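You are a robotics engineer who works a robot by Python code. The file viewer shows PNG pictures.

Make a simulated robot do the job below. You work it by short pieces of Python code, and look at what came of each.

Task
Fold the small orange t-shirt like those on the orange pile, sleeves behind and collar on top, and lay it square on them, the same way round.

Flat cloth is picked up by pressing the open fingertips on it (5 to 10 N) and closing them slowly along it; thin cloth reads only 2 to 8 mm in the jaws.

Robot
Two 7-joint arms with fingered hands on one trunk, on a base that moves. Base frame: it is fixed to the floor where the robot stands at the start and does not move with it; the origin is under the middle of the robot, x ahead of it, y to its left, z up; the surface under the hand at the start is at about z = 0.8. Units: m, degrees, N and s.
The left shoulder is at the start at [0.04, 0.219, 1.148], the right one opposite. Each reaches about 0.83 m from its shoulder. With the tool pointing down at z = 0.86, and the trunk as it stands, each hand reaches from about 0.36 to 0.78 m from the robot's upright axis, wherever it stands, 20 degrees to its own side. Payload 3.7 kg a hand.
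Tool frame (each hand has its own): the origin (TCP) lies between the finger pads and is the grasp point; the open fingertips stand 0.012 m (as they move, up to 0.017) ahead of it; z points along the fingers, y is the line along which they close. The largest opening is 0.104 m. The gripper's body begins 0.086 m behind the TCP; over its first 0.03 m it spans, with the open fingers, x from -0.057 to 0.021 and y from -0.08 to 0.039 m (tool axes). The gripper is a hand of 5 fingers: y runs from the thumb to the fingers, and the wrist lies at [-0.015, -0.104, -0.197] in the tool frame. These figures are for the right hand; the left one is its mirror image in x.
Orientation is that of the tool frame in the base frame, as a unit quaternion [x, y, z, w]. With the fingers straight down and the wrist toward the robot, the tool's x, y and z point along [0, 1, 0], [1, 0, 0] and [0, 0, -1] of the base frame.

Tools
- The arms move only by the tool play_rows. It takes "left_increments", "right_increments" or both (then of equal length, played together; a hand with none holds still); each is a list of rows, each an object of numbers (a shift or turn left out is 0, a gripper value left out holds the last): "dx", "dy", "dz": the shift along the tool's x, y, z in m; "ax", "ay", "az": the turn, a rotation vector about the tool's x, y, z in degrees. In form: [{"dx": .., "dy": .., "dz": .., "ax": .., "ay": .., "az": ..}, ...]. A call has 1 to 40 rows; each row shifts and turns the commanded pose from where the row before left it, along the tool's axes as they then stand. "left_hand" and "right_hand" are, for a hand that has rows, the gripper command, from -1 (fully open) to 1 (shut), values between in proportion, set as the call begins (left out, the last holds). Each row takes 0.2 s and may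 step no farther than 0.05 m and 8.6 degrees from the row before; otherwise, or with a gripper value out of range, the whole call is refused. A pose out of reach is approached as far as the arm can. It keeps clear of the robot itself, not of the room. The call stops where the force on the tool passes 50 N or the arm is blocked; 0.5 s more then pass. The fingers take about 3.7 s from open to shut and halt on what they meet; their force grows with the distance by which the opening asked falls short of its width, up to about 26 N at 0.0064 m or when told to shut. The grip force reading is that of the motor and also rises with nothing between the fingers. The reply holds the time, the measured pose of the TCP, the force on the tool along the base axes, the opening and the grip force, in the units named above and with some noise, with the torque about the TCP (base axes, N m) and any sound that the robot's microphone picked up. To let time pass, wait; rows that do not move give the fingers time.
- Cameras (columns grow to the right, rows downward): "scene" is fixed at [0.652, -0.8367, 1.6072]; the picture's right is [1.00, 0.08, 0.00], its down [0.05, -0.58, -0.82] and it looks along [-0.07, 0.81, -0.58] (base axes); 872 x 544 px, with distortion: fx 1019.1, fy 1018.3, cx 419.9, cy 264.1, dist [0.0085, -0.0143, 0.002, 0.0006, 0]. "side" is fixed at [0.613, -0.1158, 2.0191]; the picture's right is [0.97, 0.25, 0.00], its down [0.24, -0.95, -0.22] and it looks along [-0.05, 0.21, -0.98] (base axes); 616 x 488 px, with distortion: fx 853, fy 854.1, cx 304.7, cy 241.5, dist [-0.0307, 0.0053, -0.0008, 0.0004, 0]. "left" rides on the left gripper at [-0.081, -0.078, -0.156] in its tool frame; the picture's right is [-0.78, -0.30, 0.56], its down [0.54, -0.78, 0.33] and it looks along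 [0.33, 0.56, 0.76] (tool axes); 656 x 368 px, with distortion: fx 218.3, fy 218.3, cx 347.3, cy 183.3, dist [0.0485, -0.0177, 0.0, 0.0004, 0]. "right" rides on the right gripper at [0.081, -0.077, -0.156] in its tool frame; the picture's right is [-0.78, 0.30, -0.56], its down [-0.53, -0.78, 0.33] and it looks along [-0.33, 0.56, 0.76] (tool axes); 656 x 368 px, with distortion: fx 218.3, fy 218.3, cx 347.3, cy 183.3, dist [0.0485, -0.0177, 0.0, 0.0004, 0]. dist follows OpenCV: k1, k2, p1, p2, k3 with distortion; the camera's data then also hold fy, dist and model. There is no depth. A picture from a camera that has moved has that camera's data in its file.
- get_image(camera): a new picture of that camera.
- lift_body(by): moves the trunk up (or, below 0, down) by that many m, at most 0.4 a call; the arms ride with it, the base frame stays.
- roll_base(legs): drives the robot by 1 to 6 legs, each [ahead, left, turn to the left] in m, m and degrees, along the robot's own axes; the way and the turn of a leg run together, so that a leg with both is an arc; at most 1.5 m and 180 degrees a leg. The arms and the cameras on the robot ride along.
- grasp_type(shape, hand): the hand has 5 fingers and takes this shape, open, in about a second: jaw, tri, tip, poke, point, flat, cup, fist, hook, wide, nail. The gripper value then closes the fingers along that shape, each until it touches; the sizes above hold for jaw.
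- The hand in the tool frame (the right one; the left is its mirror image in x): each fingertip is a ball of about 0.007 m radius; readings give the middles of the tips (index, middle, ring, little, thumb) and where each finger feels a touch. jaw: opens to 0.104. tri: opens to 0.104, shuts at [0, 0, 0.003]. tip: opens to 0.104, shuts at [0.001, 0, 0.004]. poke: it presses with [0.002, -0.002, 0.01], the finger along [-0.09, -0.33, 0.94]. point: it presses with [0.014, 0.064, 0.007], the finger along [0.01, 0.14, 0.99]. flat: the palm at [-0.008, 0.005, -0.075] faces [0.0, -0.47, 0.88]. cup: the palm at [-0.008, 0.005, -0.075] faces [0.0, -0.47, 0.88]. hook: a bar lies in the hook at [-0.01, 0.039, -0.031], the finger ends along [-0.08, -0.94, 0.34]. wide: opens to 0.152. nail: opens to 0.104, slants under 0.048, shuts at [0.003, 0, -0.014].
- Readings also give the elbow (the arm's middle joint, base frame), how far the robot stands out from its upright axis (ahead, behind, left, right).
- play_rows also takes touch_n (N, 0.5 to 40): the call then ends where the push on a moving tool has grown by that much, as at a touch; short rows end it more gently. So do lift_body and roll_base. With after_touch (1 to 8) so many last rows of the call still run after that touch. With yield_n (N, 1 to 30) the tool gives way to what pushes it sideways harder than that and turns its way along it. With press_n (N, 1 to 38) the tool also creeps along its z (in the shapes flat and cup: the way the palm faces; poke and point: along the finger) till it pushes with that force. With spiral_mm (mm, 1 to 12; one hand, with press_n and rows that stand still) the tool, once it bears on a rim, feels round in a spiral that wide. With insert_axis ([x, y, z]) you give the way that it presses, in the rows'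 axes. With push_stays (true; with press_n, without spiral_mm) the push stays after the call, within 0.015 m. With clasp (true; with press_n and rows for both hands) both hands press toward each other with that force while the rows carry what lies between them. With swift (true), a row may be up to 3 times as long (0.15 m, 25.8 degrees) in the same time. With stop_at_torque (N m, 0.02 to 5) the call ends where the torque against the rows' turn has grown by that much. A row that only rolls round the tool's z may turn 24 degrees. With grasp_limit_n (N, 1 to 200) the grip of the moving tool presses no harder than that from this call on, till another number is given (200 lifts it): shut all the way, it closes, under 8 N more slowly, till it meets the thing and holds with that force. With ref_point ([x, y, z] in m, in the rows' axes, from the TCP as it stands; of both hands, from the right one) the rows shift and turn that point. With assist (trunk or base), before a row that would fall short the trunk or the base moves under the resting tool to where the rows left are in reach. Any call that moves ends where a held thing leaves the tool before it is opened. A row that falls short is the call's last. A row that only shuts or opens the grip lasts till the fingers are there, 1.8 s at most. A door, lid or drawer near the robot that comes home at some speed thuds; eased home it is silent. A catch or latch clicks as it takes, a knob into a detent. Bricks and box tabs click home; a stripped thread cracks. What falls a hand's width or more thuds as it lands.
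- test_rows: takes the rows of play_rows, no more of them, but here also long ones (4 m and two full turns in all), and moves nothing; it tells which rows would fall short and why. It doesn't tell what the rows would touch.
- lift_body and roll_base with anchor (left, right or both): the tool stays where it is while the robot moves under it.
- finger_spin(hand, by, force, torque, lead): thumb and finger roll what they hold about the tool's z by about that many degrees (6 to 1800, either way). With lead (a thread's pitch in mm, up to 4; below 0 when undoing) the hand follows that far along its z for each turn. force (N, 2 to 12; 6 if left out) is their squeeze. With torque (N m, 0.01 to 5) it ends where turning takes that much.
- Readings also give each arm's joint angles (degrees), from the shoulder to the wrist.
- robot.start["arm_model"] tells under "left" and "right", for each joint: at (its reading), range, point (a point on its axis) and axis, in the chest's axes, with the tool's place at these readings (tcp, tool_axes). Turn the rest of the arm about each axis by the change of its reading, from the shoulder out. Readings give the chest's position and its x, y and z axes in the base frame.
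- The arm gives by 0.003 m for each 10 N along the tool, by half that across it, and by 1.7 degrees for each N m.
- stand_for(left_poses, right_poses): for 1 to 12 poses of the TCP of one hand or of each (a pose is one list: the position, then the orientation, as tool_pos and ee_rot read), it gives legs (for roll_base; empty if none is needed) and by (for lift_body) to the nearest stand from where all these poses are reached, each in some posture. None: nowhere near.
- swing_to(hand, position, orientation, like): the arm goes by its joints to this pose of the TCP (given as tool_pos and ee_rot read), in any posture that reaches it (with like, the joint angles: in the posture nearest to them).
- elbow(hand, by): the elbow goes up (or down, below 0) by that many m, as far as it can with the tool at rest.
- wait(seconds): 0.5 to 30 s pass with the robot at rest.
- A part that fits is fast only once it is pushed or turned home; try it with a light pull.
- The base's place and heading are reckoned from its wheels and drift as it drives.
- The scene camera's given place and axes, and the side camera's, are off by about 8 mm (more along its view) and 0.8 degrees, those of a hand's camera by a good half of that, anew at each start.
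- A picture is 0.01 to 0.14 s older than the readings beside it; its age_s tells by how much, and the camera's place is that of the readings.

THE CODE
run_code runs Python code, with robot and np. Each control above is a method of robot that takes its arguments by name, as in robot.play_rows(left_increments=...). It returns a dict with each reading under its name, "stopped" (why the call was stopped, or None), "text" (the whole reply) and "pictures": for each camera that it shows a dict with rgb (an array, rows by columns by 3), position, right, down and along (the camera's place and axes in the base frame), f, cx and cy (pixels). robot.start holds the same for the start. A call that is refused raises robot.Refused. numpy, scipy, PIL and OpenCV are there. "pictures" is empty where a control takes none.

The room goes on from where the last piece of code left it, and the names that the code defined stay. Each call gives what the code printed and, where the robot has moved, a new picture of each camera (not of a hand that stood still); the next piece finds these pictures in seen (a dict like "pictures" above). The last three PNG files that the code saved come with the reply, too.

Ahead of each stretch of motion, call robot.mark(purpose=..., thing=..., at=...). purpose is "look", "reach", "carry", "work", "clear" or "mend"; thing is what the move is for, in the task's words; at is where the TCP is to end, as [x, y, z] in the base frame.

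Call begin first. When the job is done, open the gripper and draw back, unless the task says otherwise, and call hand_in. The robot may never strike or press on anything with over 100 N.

Request:
begin()

```text
The code runs in /workdir/runs/start0.
clock: 0.0
left_tool_pos: [0.4966, 0.227, 1.0448]
left_ee_rot: [0.708, 0.706, -0.002, -0.003]
left_ft_force: [0.0, 0.0, 0.0]
left_moment: [0.0, 0.0, 0.0]
left_width: 0.1036
left_finger_force: 0.0
left_shape: jaw
left_fingertips: [[-0.0054, 0.058, 0.0031], [0.0108, 0.059, 0.0039], [0.0279, 0.0598, 0.0001], [0.0428, 0.0575, -0.0187], [-0.0007, -0.0594, 0.0015]]
left_joint angles: [69.5, 48.0, -43.6, 114.4, 57.3, -101.3, 47.7]
left_elbow: [0.2541, 0.445, 1.0831]
right_tool_pos: [0.55, -0.21, 1.0467]
right_ee_rot: [0.708, 0.706, 0.003, 0.0]
right_ft_force: [0.0, 0.0, 0.0]
right_moment: [0.0, 0.0, 0.0]
right_width: 0.1037
right_finger_force: 0.0
right_shape: jaw
right_fingertips: [[0.0062, 0.0584, 0.0024], [-0.011, 0.0583, 0.0043], [-0.0275, 0.059, 0.0], [-0.0426, 0.0564, -0.0186], [0.0, -0.0587, 0.0018]]
right_joint angles: [72.1, 40.2, -45.9, 102.5, -128.0, 98.7, -136.6]
right_elbow: [0.2839, -0.4132, 1.084]
trunk travel left (down, up): [-0.385, 0.087]
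robot x, y, heading: [-0.0025, 0.0007, 0.2]
stands out: [0.62, 0.35, 0.53, 0.49]
chest position: [0.0028, 0.0002, 1.1473]
chest axes: [[1.0, 0.0, -0.0024], [0.0, 1.0, -0.0002], [0.0024, 0.0002, 1.0]]
at 0 s; pictures: scene, right, left, side
```

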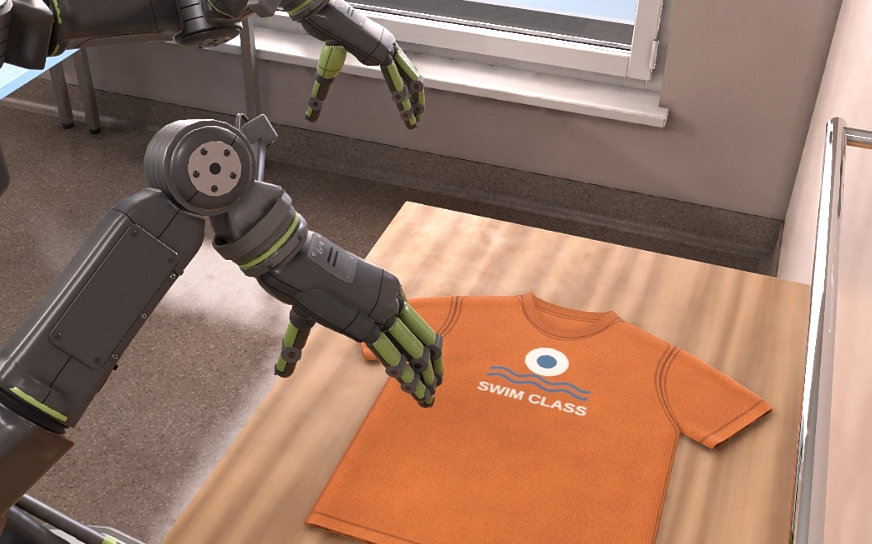

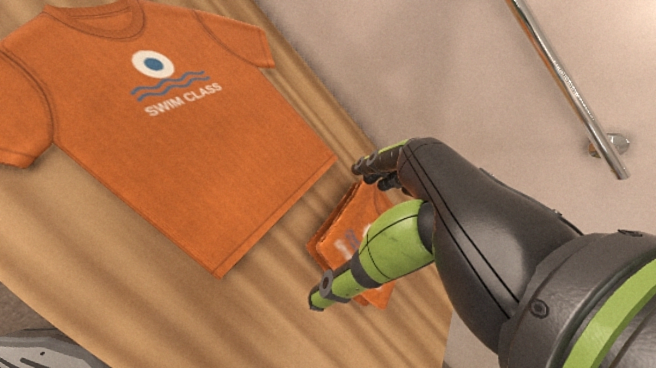

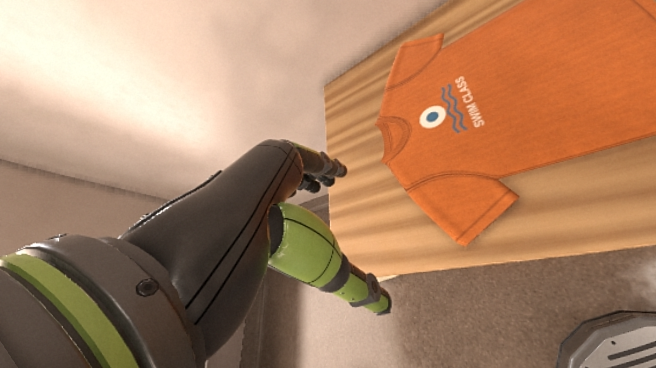

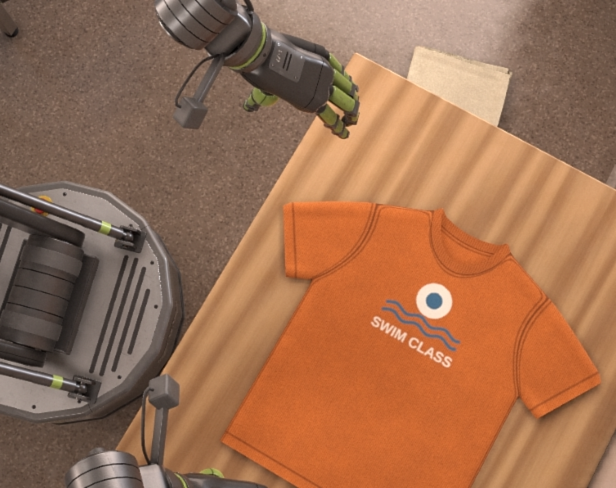

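```python
import numpy as np, cv2, json
from PIL import Image
st=robot.start
print(st.keys())
for k,v in st['pictures'].items():
    print(k,{a:(b if a!='rgb' else b.shape) for a,b in v.items()})
print(st['arm_model'])
P0=st['pictures']
def save(name,img,s=1):
    if s!=1: img=cv2.resize(img,None,fx=s,fy=s,interpolation=cv2.INTER_CUBIC)
    Image.fromarray(img).save(name)
save('r.png',P0['right']['rgb'],2.4); save('s.png',P0['side']['rgb'],2); save('sc.png',P0['scene']['rgb'],1.7)
```

```text
dict_keys(['stopped', 'text', 'clock', 'left_tool_pos', 'left_ee_rot', 'left_ft_force', 'left_moment', 'left_width', 'left_finger_force', 'left_shape', 'left_fingertips', 'left_joint angles', 'left_elbow', 'right_tool_pos', 'right_ee_rot', 'right_ft_force', 'right_moment', 'right_width', 'right_finger_force', 'right_shape', 'right_fingertips', 'right_joint angles', 'right_elbow', 'trunk travel left (down, up)', 'robot x, y, heading', 'stands out', 'chest position', 'chest axes', 'pictures', 'arm_model'])
scene {'position': array([ 0.652 , -0.8367,  1.6072]), 'right': array([0.9966, 0.0822, 0.    ]), 'down': array([ 0.0476, -0.577 , -0.8154]), 'along': array([-0.067 ,  0.8126, -0.5789]), 'f': 1019.1, 'cx': 419.9, 'cy': 264.1, 'fy': 1018.3, 'dist': array([ 0.0085, -0.0143,  0.002 ,  0.0006,  0.    ]), 'model': 'radial', 'age_s': 0.038, 'rgb': (544, 872, 3)}
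right {'position': array([ 0.4723, -0.1295,  1.2013]), 'right': array([ 0.2896, -0.7801,  0.5546]), 'down': array([-0.7781, -0.5293, -0.3384]), 'along': array([ 0.5575, -0.3335, -0.7602]), 'f': 218.3, 'cx': 347.3, 'cy': 183.3, 'fy': 218.3, 'dist': array([ 0.0485, -0.0177,  0.    ,  0.0004,  0.    ]), 'model': 'radial', 'age_s': 0.02, 'rgb': (368, 656, 3)}
left {'position': array([0.4201, 0.1455, 1.2002]), 'right': array([-0.3031, -0.7737, -0.5563]), 'down': array([-0.7761,  0.5391, -0.327 ]), 'along': array([ 0.553 ,  0.3327, -0.7639]), 'f': 218.3, 'cx': 347.3, 'cy': 183.3, 'fy': 218.3, 'dist': array([ 0.0485, -0.0177,  0.    ,  0.0004,  0.    ]), 'model': 'radial', 'age_s': 0.038, 'rgb': (368, 656, 3)}
side {'position': array([ 0.613 , -0.1158,  2.0191]), 'right': array([0.9694, 0.2454, 0.    ]), 'down': array([ 0.2396, -0.9462, -0.2176]), 'along': array([-0.0534,  0.211 , -0.976 ]), 'f': 853.0, 'cx': 304.7, 'cy': 241.5, 'fy': 854.1, 'dist': array([-0.0307,  0.0053, -0.0008,  0.0004,  0.    ]), 'model': 'radial', 'age_s': 0.038, 'rgb': (488, 616, 3)}
{'left': {'at': [69.45, 47.96, -43.59, 114.45, 57.35, -101.31, 47.69], 'range': [[-66.0, 170.0], [-23.0, 147.0], [-147.0, 147.0], [2.0, 144.0], [-164.0, 164.0], [-115.0, 115.0], [-172.0, 172.0]], 'point': [[0.0373, 0.1504, 0.0007], [0.0373, 0.2189, 0.0007], [0.097, 0.2896, -0.0215], [0.251, 0.4453, -0.0633], [0.3066, 0.3868, -0.0117], [0.3877, 0.2419, 0.0982], [0.4207, 0.2418, 0.0542]], 'axis': [[0.0, -1.0, -0.0002], [0.3488, -0.0002, 0.9372], [-0.6276, -0.7427, 0.2335], [0.2636, -0.4849, -0.8339], [-0.4071, 0.7278, -0.5519], [-0.5941, -0.6699, -0.4452], [-0.6005, 0.0011, 0.7996]], 'slides': [False, False, False, False, False, False, False], 'tcp': [0.4918, 0.2268, -0.0993], 'tool_axes': [[0.0041, 1.0, 0.0018], [1.0, -0.0041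, -0.0017], [-0.0017, 0.0018, -1.0]]}, 'right': {'at': [72.12, 40.23, -45.89, 102.51, -127.99, 98.67, -136.58], 'range': [[-66.0, 170.0], [-23.0, 147.0], [-147.0, 147.0], [2.0, 144.0], [-164.0, 164.0], [-115.0, 115.0], [-172.0, 172.0]], 'point': [[0.0373, -0.1508, 0.0007], [0.0373, -0.2193, 0.0006], [0.1065, -0.2808, -0.0215], [0.281, -0.4133, -0.0628], [0.3431, -0.3602, -0.0126], [0.4388, -0.2259, 0.0989], [0.4723, -0.2258, 0.0552]], 'axis': [[0.0, -1.0, -0.0002], [-0.3047, 0.0002, -0.9524], [0.7271, -0.6459, -0.2328], [-0.2094, -0.5315, 0.8207], [0.4808, 0.6749, 0.5598], [-0.5422, 0.7306, -0.4151], [0.6088, 0.001, -0.7933]], 'slides': [False, False, False, False, False, False, False], 'tcp': [0.545, -0.2104, -0.0974], 'tool_axes': [[0.0042, 1.0, 0.0045], [1.0, -0.0043, 0.0087], [0.0088, 0.0045, -1.0]]}}
at 0 s; pictures: r.png, s.png, sc.png
```

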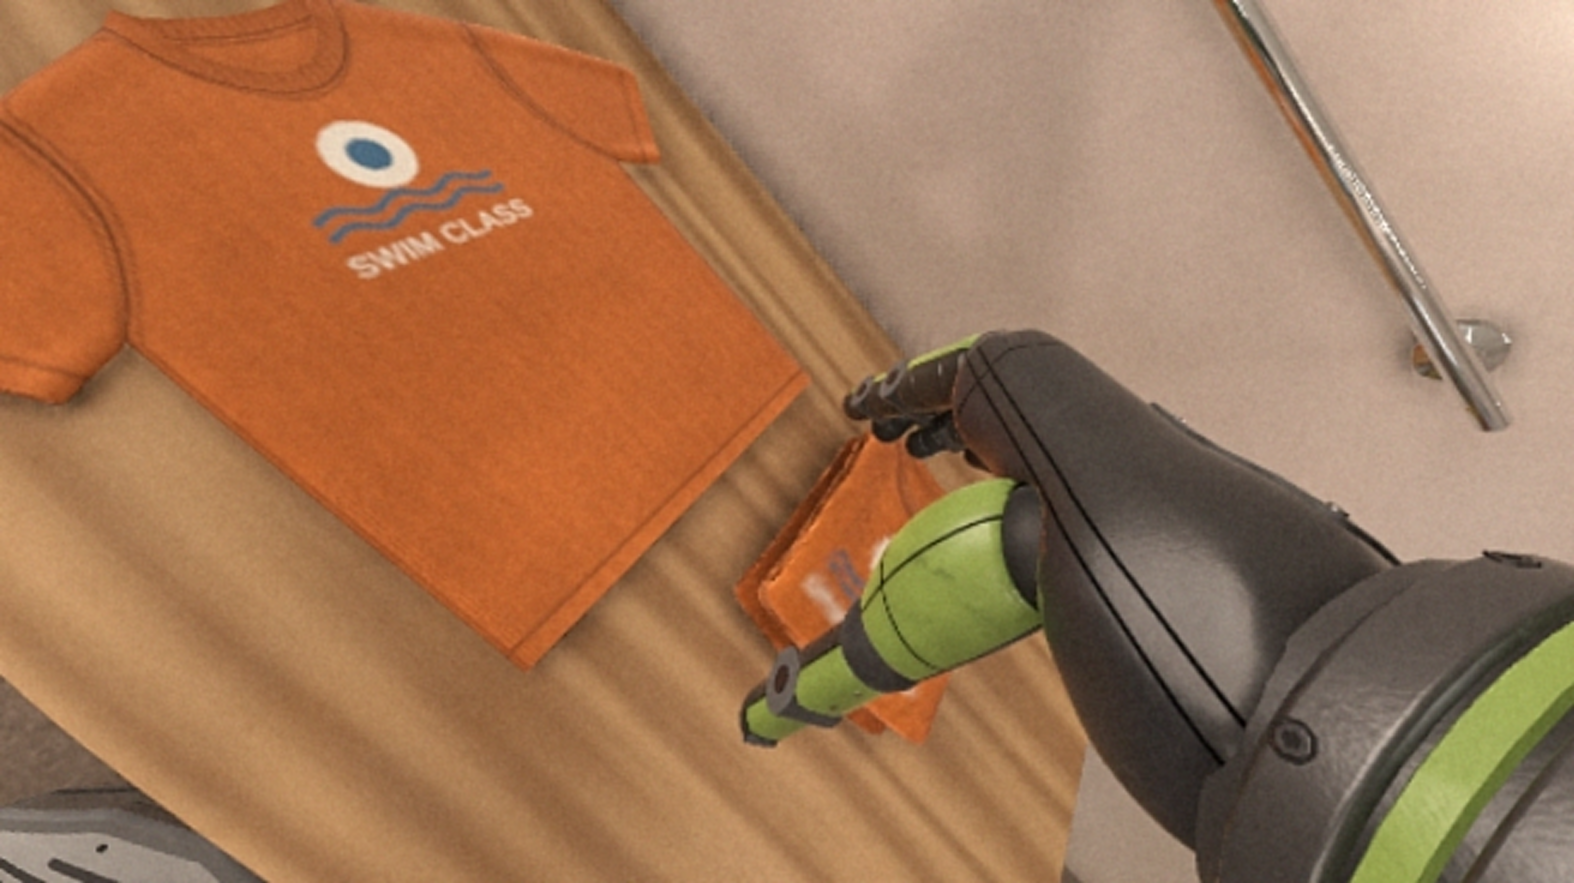

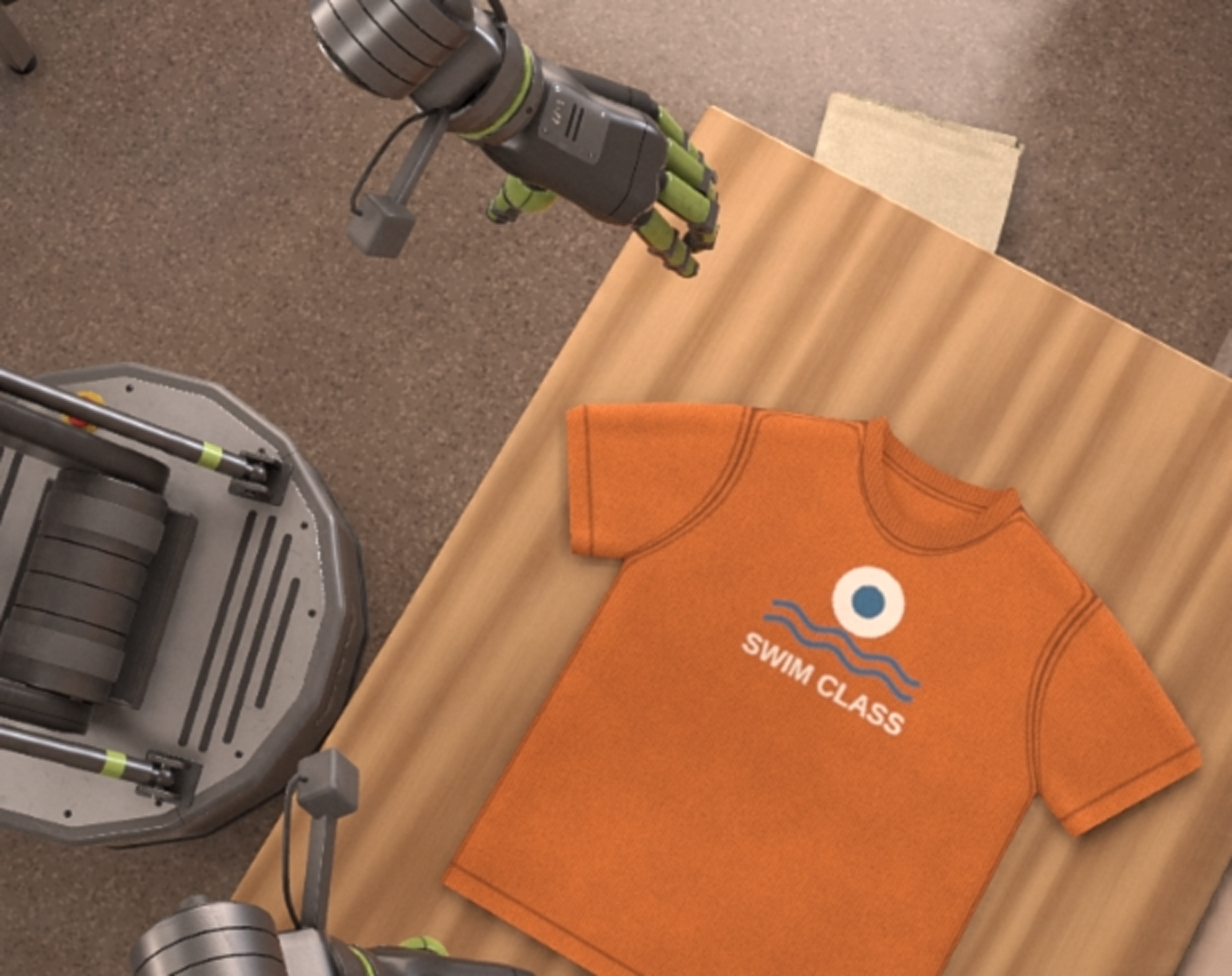

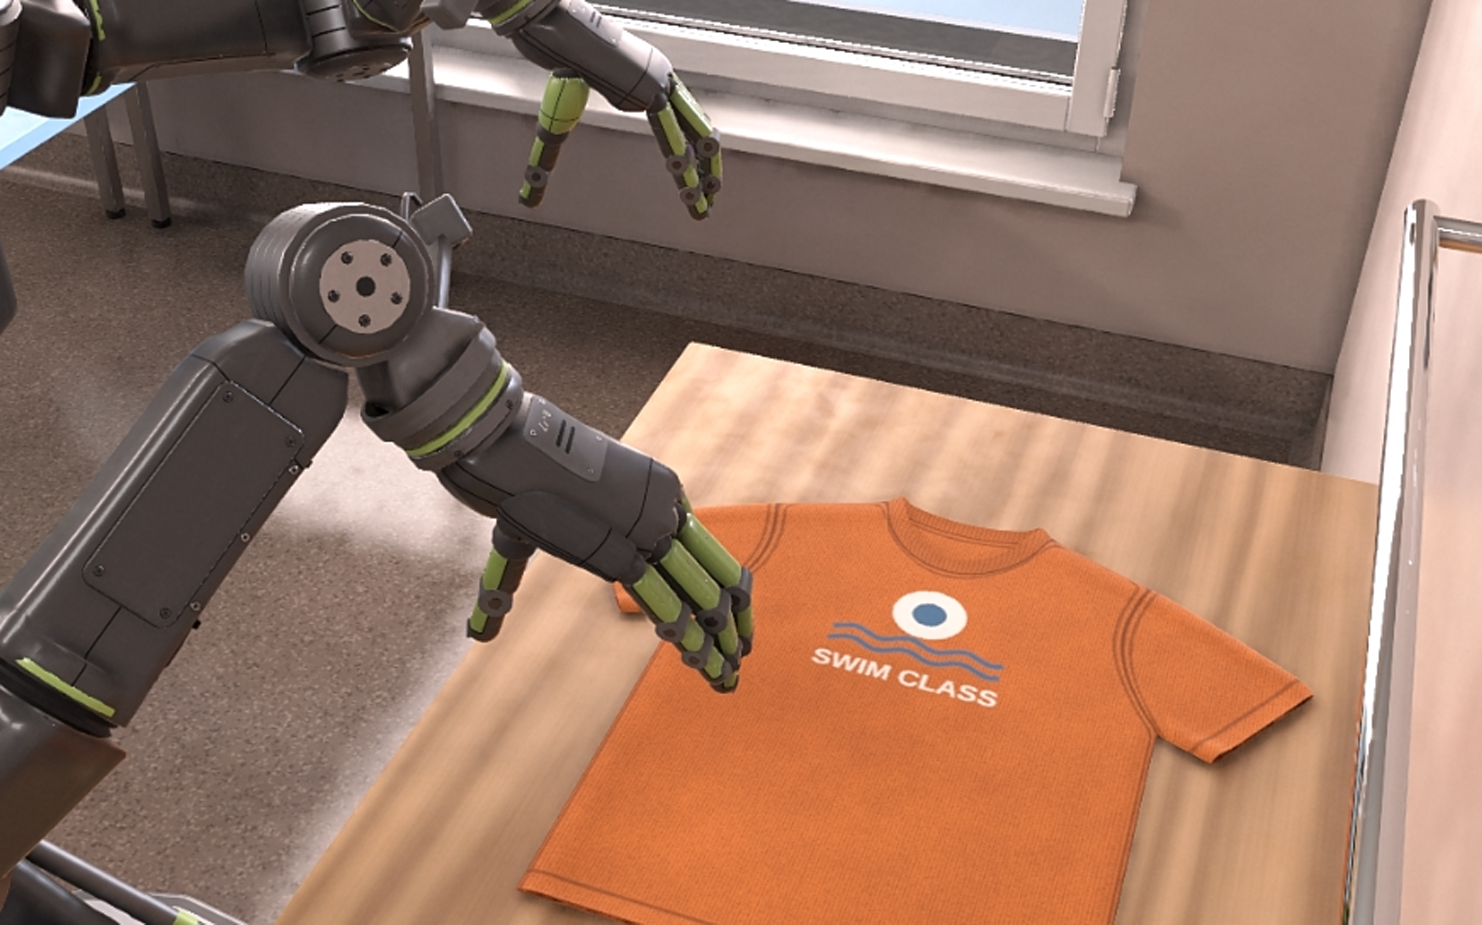

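```python
def proj(c,P):
    P=np.asarray(P,float); d=P-c['position']
    X=d@c['right'];Y=d@c['down'];Z=d@c['along']
    x=X/Z;y=Y/Z;r2=x*x+y*y
    k1,k2,p1,p2,k3=c['dist']
    rad=1+k1*r2+k2*r2**2+k3*r2**3
    xd=x*rad+2*p1*x*y+p2*(r2+2*x*x); yd=y*rad+p1*(r2+2*y*y)+2*p2*x*y
    u=c['f']*xd+c['cx'];v=c['fy']*yd+c['cy']
    bad=(Z<=0)|(r2>3.6)
    u=np.where(bad,-1e4,u);v=np.where(bad,-1e4,v)
    return np.stack([u,v],-1)
def ray(c,uv):
    K=np.array([[c['f'],0,c['cx']],[0,c['fy'],c['cy']],[0,0,1]])
    p=cv2.undistortPointsIter(np.array(uv,float).reshape(-1,1,2),K,np.array(c['dist']),None,None,(3,100,1e-9)).reshape(-1,2)
    d=p[:,:1]*c['right']+p[:,1:]*c['down']+c['along']
    return d/np.linalg.norm(d,axis=1,keepdims=True)
def unproj(c,uv,z):
    d=ray(c,uv); t=(z-c['position'][2])/d[:,2]
    return c['position']+d*t[:,None]
def tri(obs):
    A=np.zeros((3,3));b=np.zeros(3)
    for c,uv in obs:
        d=ray(c,[uv])[0];M=np.eye(3)-np.outer(d,d);A+=M;b+=M@c['position']
    p=np.linalg.solve(A,b)
    return p,[np.round(proj(c,p)-uv,1) for c,uv in obs]
def ortho(c,z=0.8,xr=(0.2,1.15),yr=(-0.95,0.5),res=0.001,grid=0.1):
    # up = +x, left = +y
    xs=np.arange(xr[1],xr[0],-res);ys=np.arange(yr[1],yr[0],-res)
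    Y,X=np.meshgrid(ys,xs)
    uv=proj(c,np.stack([X,Y,np.full_like(X,z)],-1)).astype(np.float32)
    im=cv2.remap(c['rgb'],uv[...,0],uv[...,1],cv2.INTER_CUBIC).copy()
    if grid:
        for x in np.arange(np.ceil(xr[0]/grid)*grid,xr[1],grid):
            r=int(round((xr[1]-x)/res)); ov=im.copy(); cv2.line(ov,(0,r),(im.shape[1],r),(0,255,255),1); im=cv2.addWeighted(im,.6,ov,.4,0); cv2.putText(im,'%.2f'%x,(2,r-2),0,0.45,(0,255,255),1)
        for y in np.arange(np.ceil(yr[0]/grid)*grid,yr[1],grid):
            q=int(round((yr[1]-y)/res)); ov=im.copy(); cv2.line(ov,(q,0),(q,im.shape[0]),(0,255,255),1); im=cv2.addWeighted(im,.6,ov,.4,0); cv2.putText(im,'%.2f'%y,(q+2,12),0,0.45,(0,255,255),1)
    return im
save('o1.png',ortho(P0['right']));save('o2.png',ortho(P0['side']));save('o3.png',ortho(P0['left']))
# logo centre
print(tri([(P0['side'],(434.2,300.5)),(P0['scene'],(547,361.5))]))
print(tri([(P0['side'],(434.2,300.5)),(P0['scene'],(547,361.5)),(P0['right'],(153.7,64)),(P0['left'],(433,117))]))
print(tri([(P0['right'],(153.7,64)),(P0['left'],(433,117))]))
print(tri([(P0['side'],(355.5,52.5)),(P0['scene'],(406.5,201.5))]))
```

```text
(array([0.73839449, 0.108776  , 0.79968231]), [array([-7.1, -1.5]), array([ 8.8, -0.4])])
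(array([0.73404212, 0.09776466, 0.80735607]), [array([-11. ,   4.3]), array([5.8, 0.6]), array([-1. ,  3.3]), array([-8.5, -1.6])])
(array([0.72062308, 0.08952883, 0.81971077]), [array([-2.8,  5.4]), array([-3.1, -3.7])])
(array([0.53733891, 0.45410695, 0.80196279]), [array([-7.6, -1.2]), array([ 7.9, -0. ])])
at 0 s; pictures: o1.png, o2.png, o3.png
```

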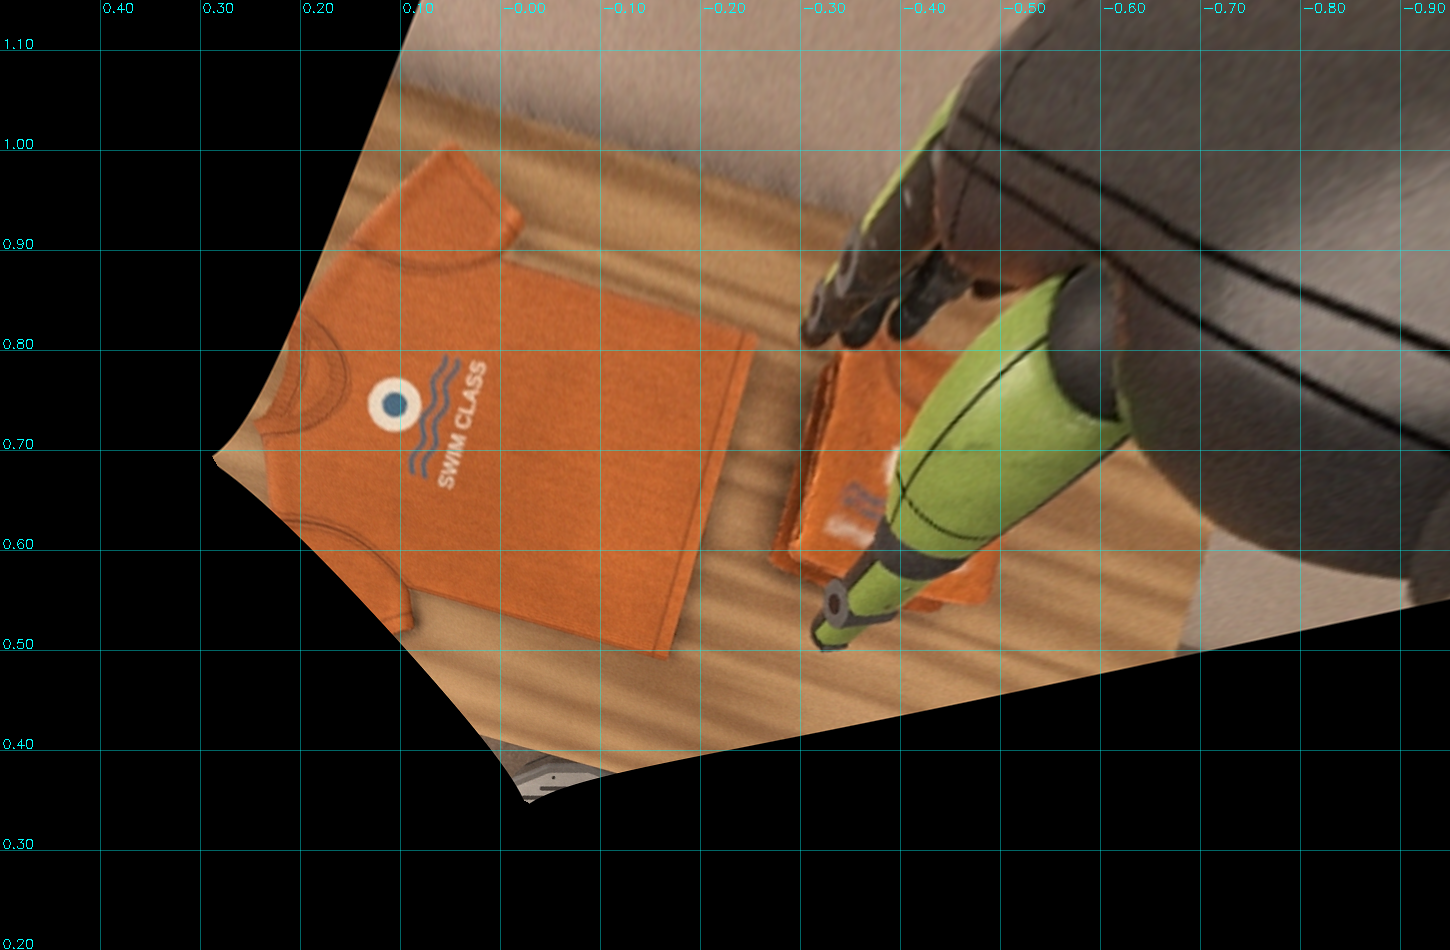

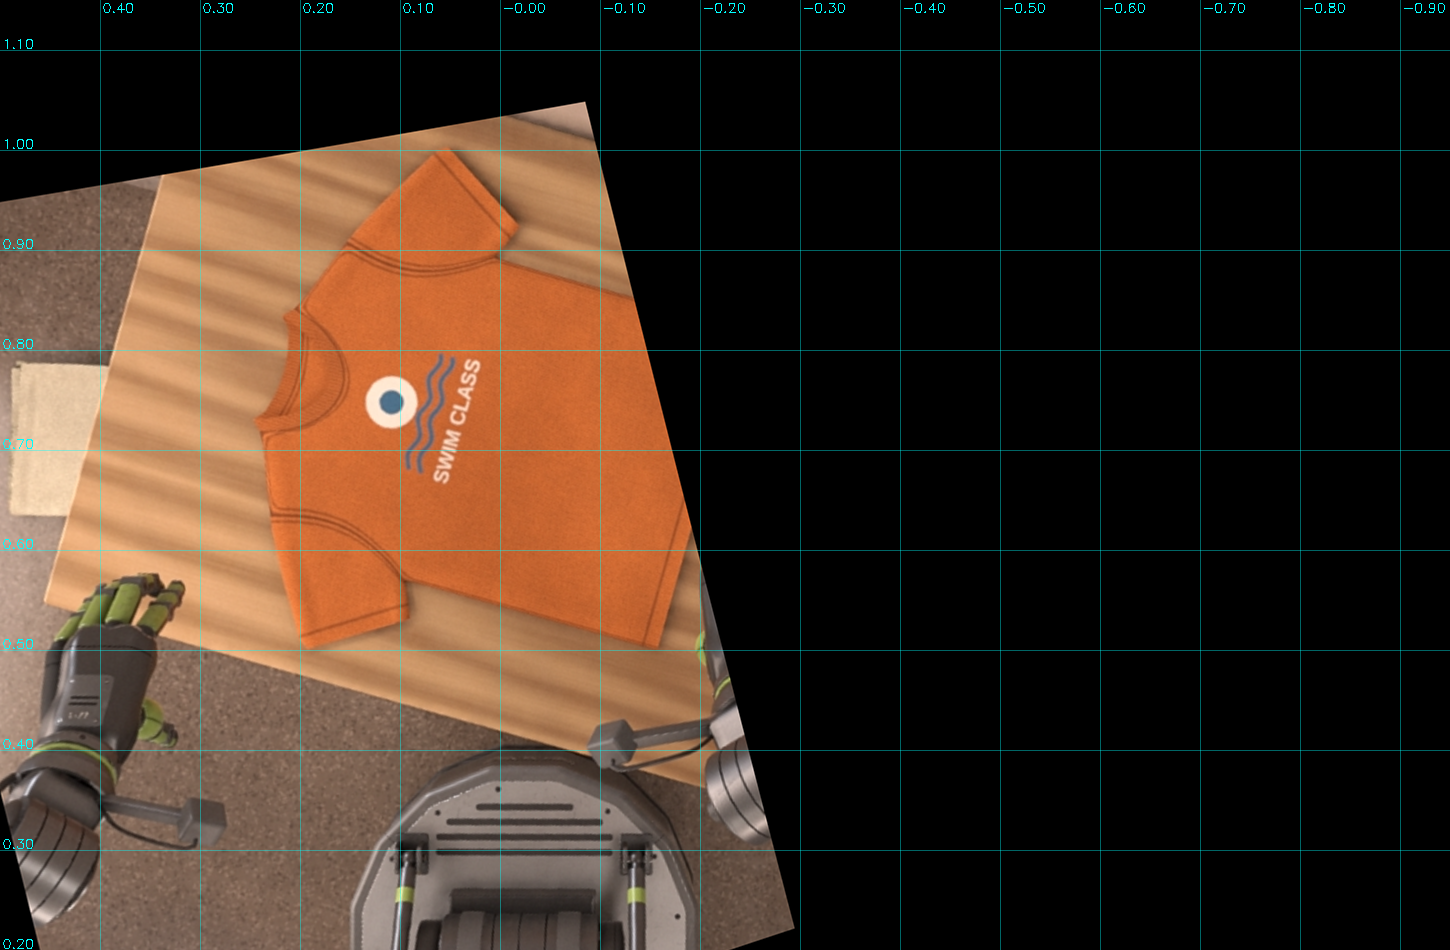

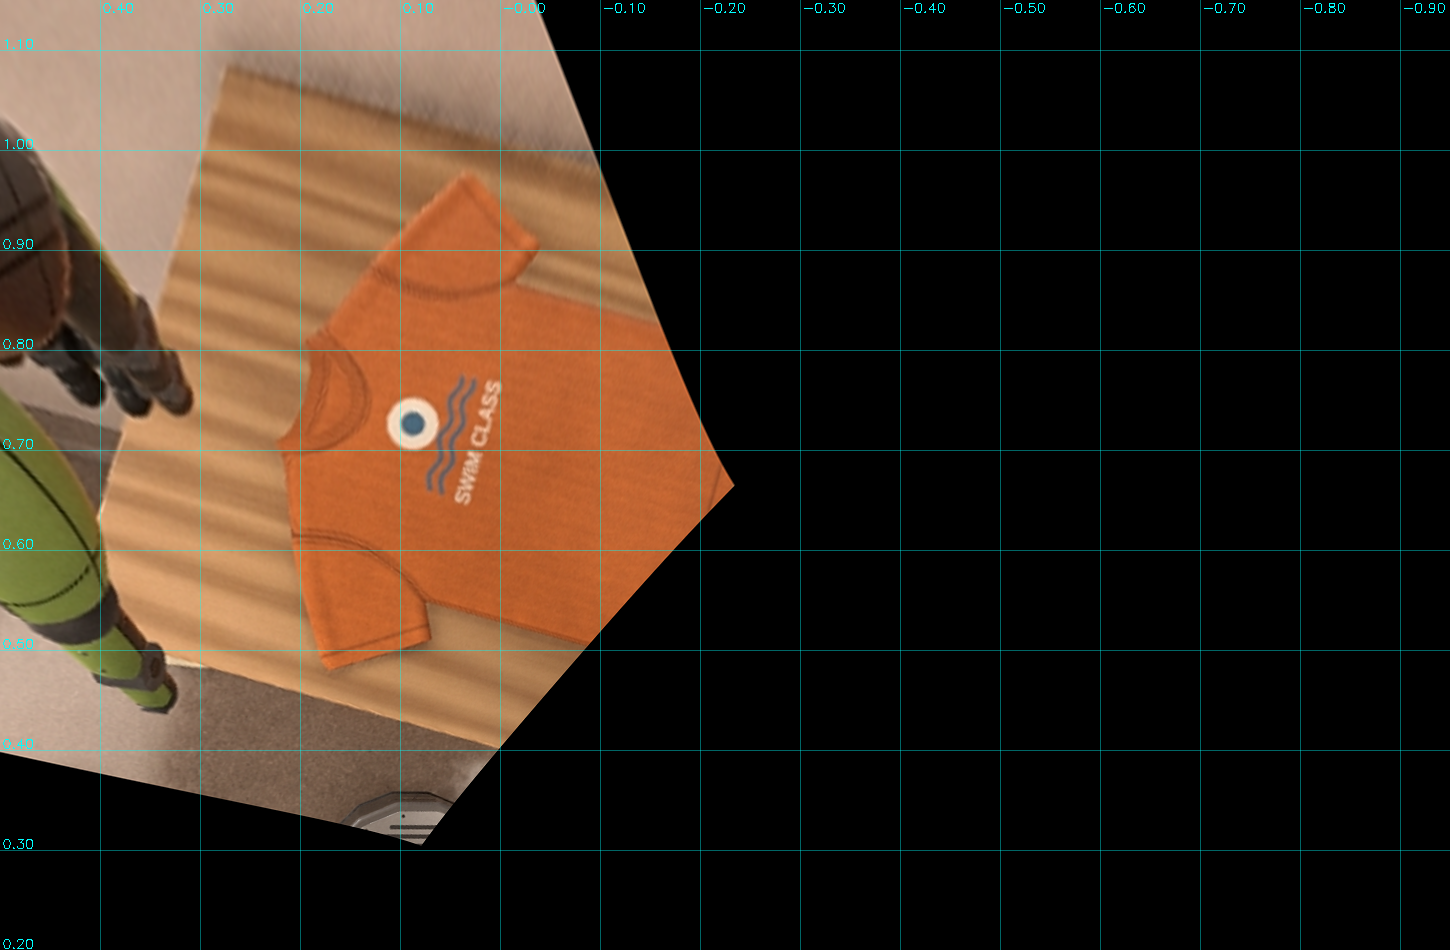

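```python
from scipy.spatial.transform import Rotation as Rot
def crop(c,x0,y0,x1,y1,s,marks=(),tick=20):
    im=cv2.resize(c['rgb'][y0:y1,x0:x1],None,fx=s,fy=s,interpolation=cv2.INTER_CUBIC).copy()
    for x in range((x0//tick+1)*tick,x1,tick):
        X=int((x-x0+.5)*s);cv2.line(im,(X,0),(X,8),(0,255,255),1);cv2.putText(im,str(x),(X-12,20),0,0.4,(0,255,255),1)
    for y in range((y0//tick+1)*tick,y1,tick):
        Y=int((y-y0+.5)*s);cv2.line(im,(0,Y),(8,Y),(0,255,255),1);cv2.putText(im,str(y),(10,Y+4),0,0.4,(0,255,255),1)
    for m in marks:
        if abs(m[0])<5000: cv2.drawMarker(im,(int((m[0]-x0+.5)*s),int((m[1]-y0+.5)*s)),(255,0,255),cv2.MARKER_CROSS,12,1)
    return im
def tips(r,h):
    R=Rot.from_quat(r[h+'_ee_rot']);return np.array(r[h+'_tool_pos'])+R.apply(np.array(r[h+'_fingertips']))
T=np.vstack([tips(st,'left'),tips(st,'right')])
a=crop(P0['right'],290,130,420,330,5,proj(P0['right'],T)); b=crop(P0['left'],280,130,410,330,5,proj(P0['left'],T))
save('a.png',np.hstack([a,b]))
save('b.png',crop(P0['scene'],260,60,460,420,3,proj(P0['scene'],T)))
save('c.png',crop(P0['side'],160,40,380,160,5,proj(P0['side'],T)))
th=np.radians(-15.5);U=np.array([np.cos(th),np.sin(th),0]);V=np.array([-np.sin(th),np.cos(th),0])
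def plane(c,a,b):
    d=ray(c,[a,b]);n=np.cross(d[0],d[1]);n/=np.linalg.norm(n);return n,n@c['position']
n1,d1=plane(P0['scene'],(836,125),(803,540));n2,d2=plane(P0['right'],(513,0),(622,177))
dr=np.cross(n1,n2);dr/=np.linalg.norm(dr);print('rail dir',dr@U,dr@V,dr[2])
for v in(-0.5,-0.2,0,0.3):
    p=np.linalg.solve(np.array([n1,n2,V]),[d1,d2,v]);print(v,p@U,p[2])
for z in (0.1,0.2,0.3):
    p=unproj(P0['side'],[(184,305),(150,372),(100,416),(140,215),(66,182)],z);print(z,np.round(p[:,:2],3).tolist(),np.linalg.norm(p[:,:2],axis=1).round(3))
```

```text
rail dir -8.647368428632587e-05 -0.9999278440322107 -0.012012462336956962
-0.5 0.9187342359480878 1.1729169021534478
-0.2 0.9187601799253864 1.1765209009045527
0 0.9187774759102522 1.1789235667386229
0.3 0.9188034198875509 1.1825275654897276
0.1 [[0.279, 0.089], [0.246, -0.075], [0.166, -0.195], [0.121, 0.266], [-0.07, 0.3]] [0.292 0.257 0.256 0.293 0.308]
0.2 [[0.296, 0.078], [0.265, -0.077], [0.189, -0.191], [0.147, 0.246], [-0.035, 0.278]] [0.306 0.276 0.269 0.287 0.28 ]
0.3 [[0.313, 0.068], [0.284, -0.079], [0.213, -0.187], [0.173, 0.226], [0.001, 0.257]] [0.321 0.295 0.283 0.285 0.257]
at 0 s; pictures: a.png, b.png, c.png
```

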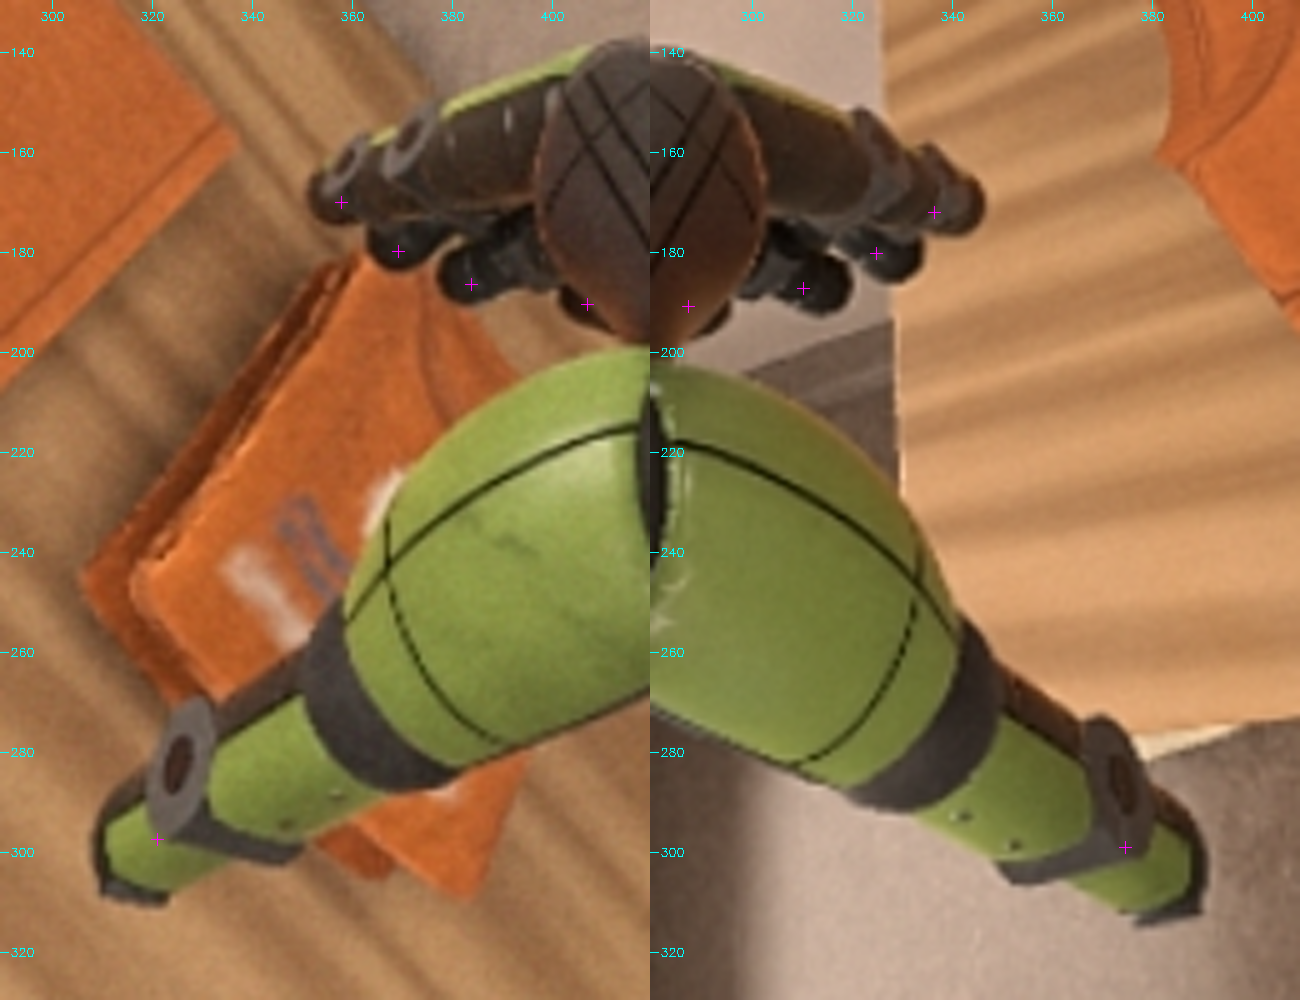

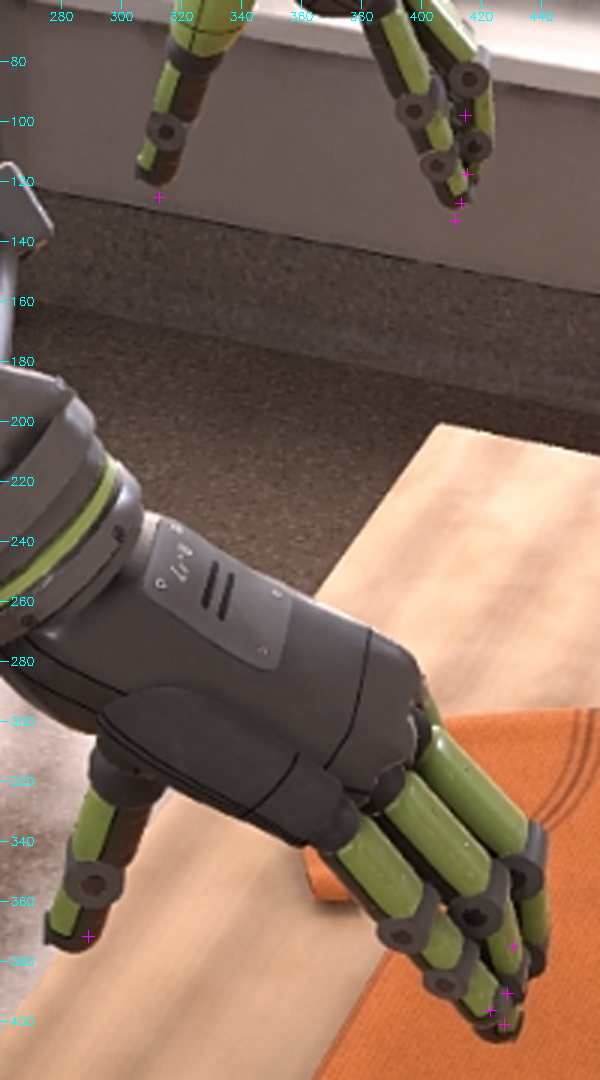

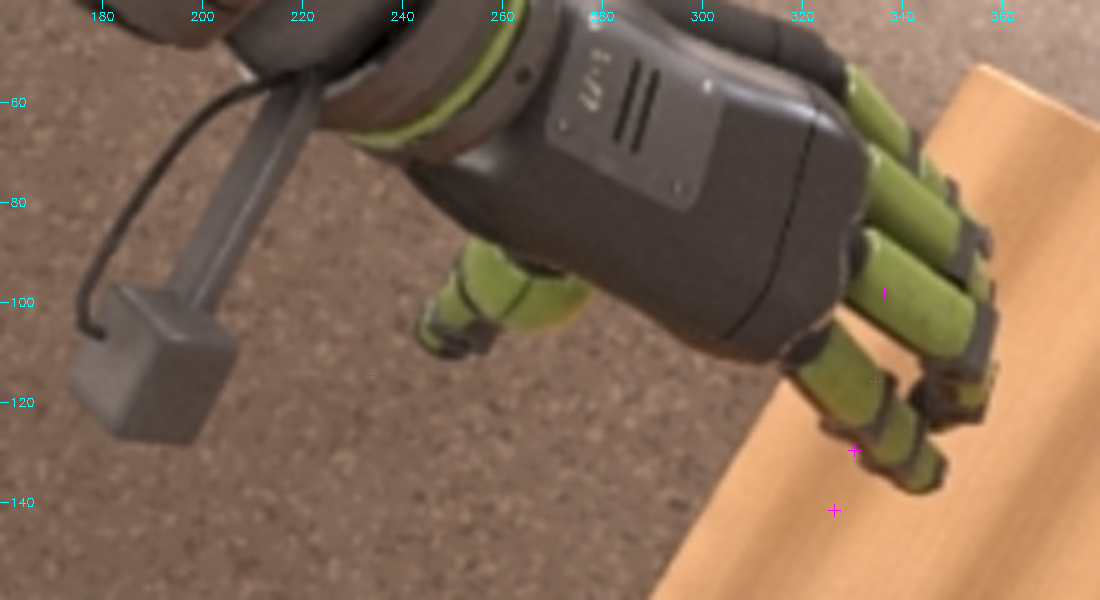

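```python
from scipy.optimize import least_squares
AM=st['arm_model']
def fk(h,q):
    m=AM[h];R=np.eye(3);t=np.zeros(3);pts=[]
    for i in range(7):
        p=np.array(m['point'][i]);a=np.array(m['axis'][i]);a=a/np.linalg.norm(a)
        pts.append(R@p+t)
        Ri=Rot.from_rotvec(a*np.radians(q[i]-m['at'][i])).as_matrix()
        t=R@(p-Ri@p)+t;R=R@Ri
    return R@np.array(m['tcp'])+t, R@np.array(m['tool_axes']).T, np.array(pts)
def ik(h,p,R,q0,w=0.00002):
    rg=np.array(AM[h]['range']);q0=np.clip(q0,rg[:,0]+3.1,rg[:,1]-3.1)
    def f(q):
        a,B,_=fk(h,q);return np.r_[a-p,0.2*Rot.from_matrix(B@R.T).as_rotvec(),w*(q-q0)]
    s=least_squares(f,q0,bounds=(rg[:,0]+3,rg[:,1]-3),max_nfev=60);return s.x,np.linalg.norm(s.fun[:6])
R0=np.array([[0,1,0],[1,0,0],[0,0,-1.]]).T
def ori(yaw=0,pitch=0,roll=0):
    # yaw about up; pitch>0: fingers lean towards the tool's y (forward); roll>0: fingers lean to tool x (left)
    return Rot.from_euler('z',yaw,degrees=True).as_matrix()@Rot.from_euler('y',-pitch,degrees=True).as_matrix()@Rot.from_euler('x',roll,degrees=True).as_matrix()@R0
print(ori(0,30,0)[:,2],ori(0,0,20)[:,2])
qL=np.array(AM['left']['at']);qR=np.array(AM['right']['at'])
ch=np.array([0,0,1.147])
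for name,h,q,p,o in [('L1','left',qL,(0.53,0.2,0.81),(0,0,0)),('R1','right',qR,(0.53,-0.2,0.81),(0,0,0)),
   ('L1b','left',qL,(0.42,0.2,0.82),(0,35,0)),('R1b','right',qR,(0.42,-0.2,0.82),(0,35,0)),
   ('L2','left',qL,(0.62,0.2,0.82),(0,-25,0)),('R2','right',qR,(0.62,-0.2,0.82),(0,-25,0)),
   ('L2','left',qL,(0.66,0.2,0.82),(0,-20,0)),('R2','right',qR,(0.73,-0.2,0.82),(0,0,0)),
   ('L3','left',qL,(0.53,0.03,0.81),(40,0,0)),('R3','right',qR,(0.64,-0.08,0.81),(50,0,0)),
   ('L3','left',qL,(0.5,0.12,0.81),(55,0,0)),('R3','right',qR,(0.64,0.04,0.81),(65,0,0)),
   ('L3','left',qL,(0.43,0.12,0.81),(85,0,0)),('R3','right',qR,(0.59,0.12,0.81),(95,0,0))]:
    qq,e=ik(h,np.array(p)-ch,ori(*o),q);print(name,p,o,qq.round(0),round(e,4),(fk(h,qq)[2][3]+ch).round(2))
```

```text
[ 0.5        0.        -0.8660254] [ 0.          0.34202014 -0.93969262]
L1 (0.53, 0.2, 0.81) (0, 0, 0) [ 46.  43. -57. 103.  32. -72.  52.] 0.0 [0.22 0.42 0.99]
R1 (0.53, -0.2, 0.81) (0, 0, 0) [  45.   43.  -56.  103. -149.   72. -129.] 0.0 [ 0.22 -0.42  0.98]
L1b (0.42, 0.2, 0.82) (0, 35, 0) [ 24.  59. -73. 131. -35. -69.  94.] 0.0 [0.12 0.48 0.99]
R1b (0.42, -0.2, 0.82) (0, 35, 0) [ -20.   22.    1.  129. -161.   36. -169.] 0.0464 [-0.05 -0.34  0.86]
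L2 (0.62, 0.2, 0.82) (0, -25, 0) [ 68.  17. -56.  44.  52. -81.  20.] 0.0 [0.33 0.3  1.04]
R2 (0.62, -0.2, 0.82) (0, -25, 0) [  67.   17.  -54.   44. -129.   81. -161.] 0.0 [ 0.33 -0.3   1.04]
L2 (0.66, 0.2, 0.82) (0, -20, 0) [ 72.  11. -55.  28.  50. -72.  13.] 0.0001 [0.34 0.26 1.06]
R2 (0.73, -0.2, 0.82) (0, 0, 0) [  70.   10.  -55.   27. -136.   50. -164.] 0.0001 [ 0.34 -0.26  1.05]
L3 (0.53, 0.03, 0.81) (40, 0, 0) [  56.    6.  -70.   80.   17. -106.   98.] 0.0 [0.31 0.23 0.98]
R3 (0.64, -0.08, 0.81) (50, 0, 0) [  92.   20. -124.   69.  -90.   20. -169.] 0.0366 [ 0.34 -0.31  1.15]
L3 (0.5, 0.12, 0.81) (55, 0, 0) [  60.   20.  -77.   93.   30. -112.  116.] 0.0 [0.3  0.31 1.  ]
R3 (0.64, 0.04, 0.81) (65, 0, 0) [  92.    5. -128.   63.  -90.   16. -169.] 0.0601 [ 0.35 -0.23  1.15]
L3 (0.43, 0.12, 0.81) (85, 0, 0) [  78.   17. -102.   95.   68. -112.  165.] 0.0 [0.34 0.29 1.08]
R3 (0.59, 0.12, 0.81) (95, 0, 0) [  89.   -8. -144.   39. -161.  -41. -102.] 0.0531 [ 0.35 -0.16  1.13]
at 0 s; pictures: none, as the robot has not moved
```

```python
def hp(im):
    g=im.astype(np.float32); g=np.log(g+12); return g-cv2.GaussianBlur(g,(0,0),8)
XR=(0.3,1.15);YR=(-0.4,0.55)
O={k:ortho(P0[k],0.803,XR,YR,0.001,0) for k in P0}
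def w2o(p): return int(round((YR[1]-p[1])/0.001)),int(round((XR[1]-p[0])/0.001))
def o2w(q,r): return np.array([XR[1]-r*0.001,YR[1]-q*0.001,0.803])
pts={'logo':(0.748,0.109),'S':(0.68,0.06),'SS':(0.785,0.035),'colL':(0.727,0.237),'colR':(0.835,0.205),'pitN':(0.57,0.093),'pitF':(0.89,0.0),'slN1':(0.507,0.192),'slN2':(0.535,0.095),'slF1':(0.997,0.052),'slF2':(0.922,-0.013),'hemN':(0.508,-0.155),'shN':(0.635,0.226),'shF':(0.905,0.15)}
obs=[]
for n,p in pts.items():
    q,r=w2o(p);tp=hp(O['side'])[r-22:r+23,q-22:q+23]
    s=n+': '
    obs.append((n,'side',proj(P0['side'],o2w(q,r))))
    for k in('scene','left','right'):
        W=hp(O[k])[r-60:r+61,q-60:q+61];m=cv2.matchTemplate(W,tp,cv2.TM_CCOEFF_NORMED);_,mx,_,l=cv2.minMaxLoc(m)
        dq,dr=l[0]-38,l[1]-38;s+=f'{k} {dq},{dr} ({mx:.2f})  '
        uv=proj(P0[k],o2w(q+dq,r+dr));H,Wd=P0[k]['rgb'].shape[:2]
        if mx>0.72 and 6<uv[0]<Wd-6 and 6<uv[1]<H-6: obs.append((n,k,uv))
    print(s)
```

```text
logo: scene 5,21 (0.99)  left 20,24 (0.97)  right 4,4 (0.98)  
S: scene 5,21 (0.96)  left 20,23 (0.96)  right 6,6 (0.95)  
SS: scene 6,21 (0.97)  left 20,23 (0.93)  right 6,4 (0.93)  
colL: scene 5,21 (0.87)  left 22,24 (0.84)  right 10,21 (0.25)  
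colR: scene 6,22 (0.84)  left 22,27 (0.73)  right 32,5 (0.19)  
pitN: scene 32,-30 (0.20)  left 18,20 (0.77)  right 4,8 (0.81)  
pitF: scene 9,20 (0.82)  left 13,28 (0.69)  right 3,2 (0.67)  
slN1: scene -25,-21 (0.27)  left 20,22 (0.87)  right 31,-38 (0.10)  
slN2: scene 5,22 (0.43)  left 19,22 (0.82)  right 6,8 (0.29)  
slF1: scene 9,24 (0.40)  left -38,22 (0.51)  right -38,-9 (0.49)  
slF2: scene 7,23 (0.82)  left 18,23 (0.42)  right 6,-3 (0.53)  
hemN: scene 5,22 (0.60)  left -38,-23 (0.12)  right 9,11 (0.88)  
shN: scene 4,22 (0.80)  left 21,22 (0.89)  right 19,1 (0.21)  
shF: scene 8,22 (0.79)  left 23,27 (0.36)  right 38,16 (0.24)
at 0 s; pictures: none, as the robot has not moved
```

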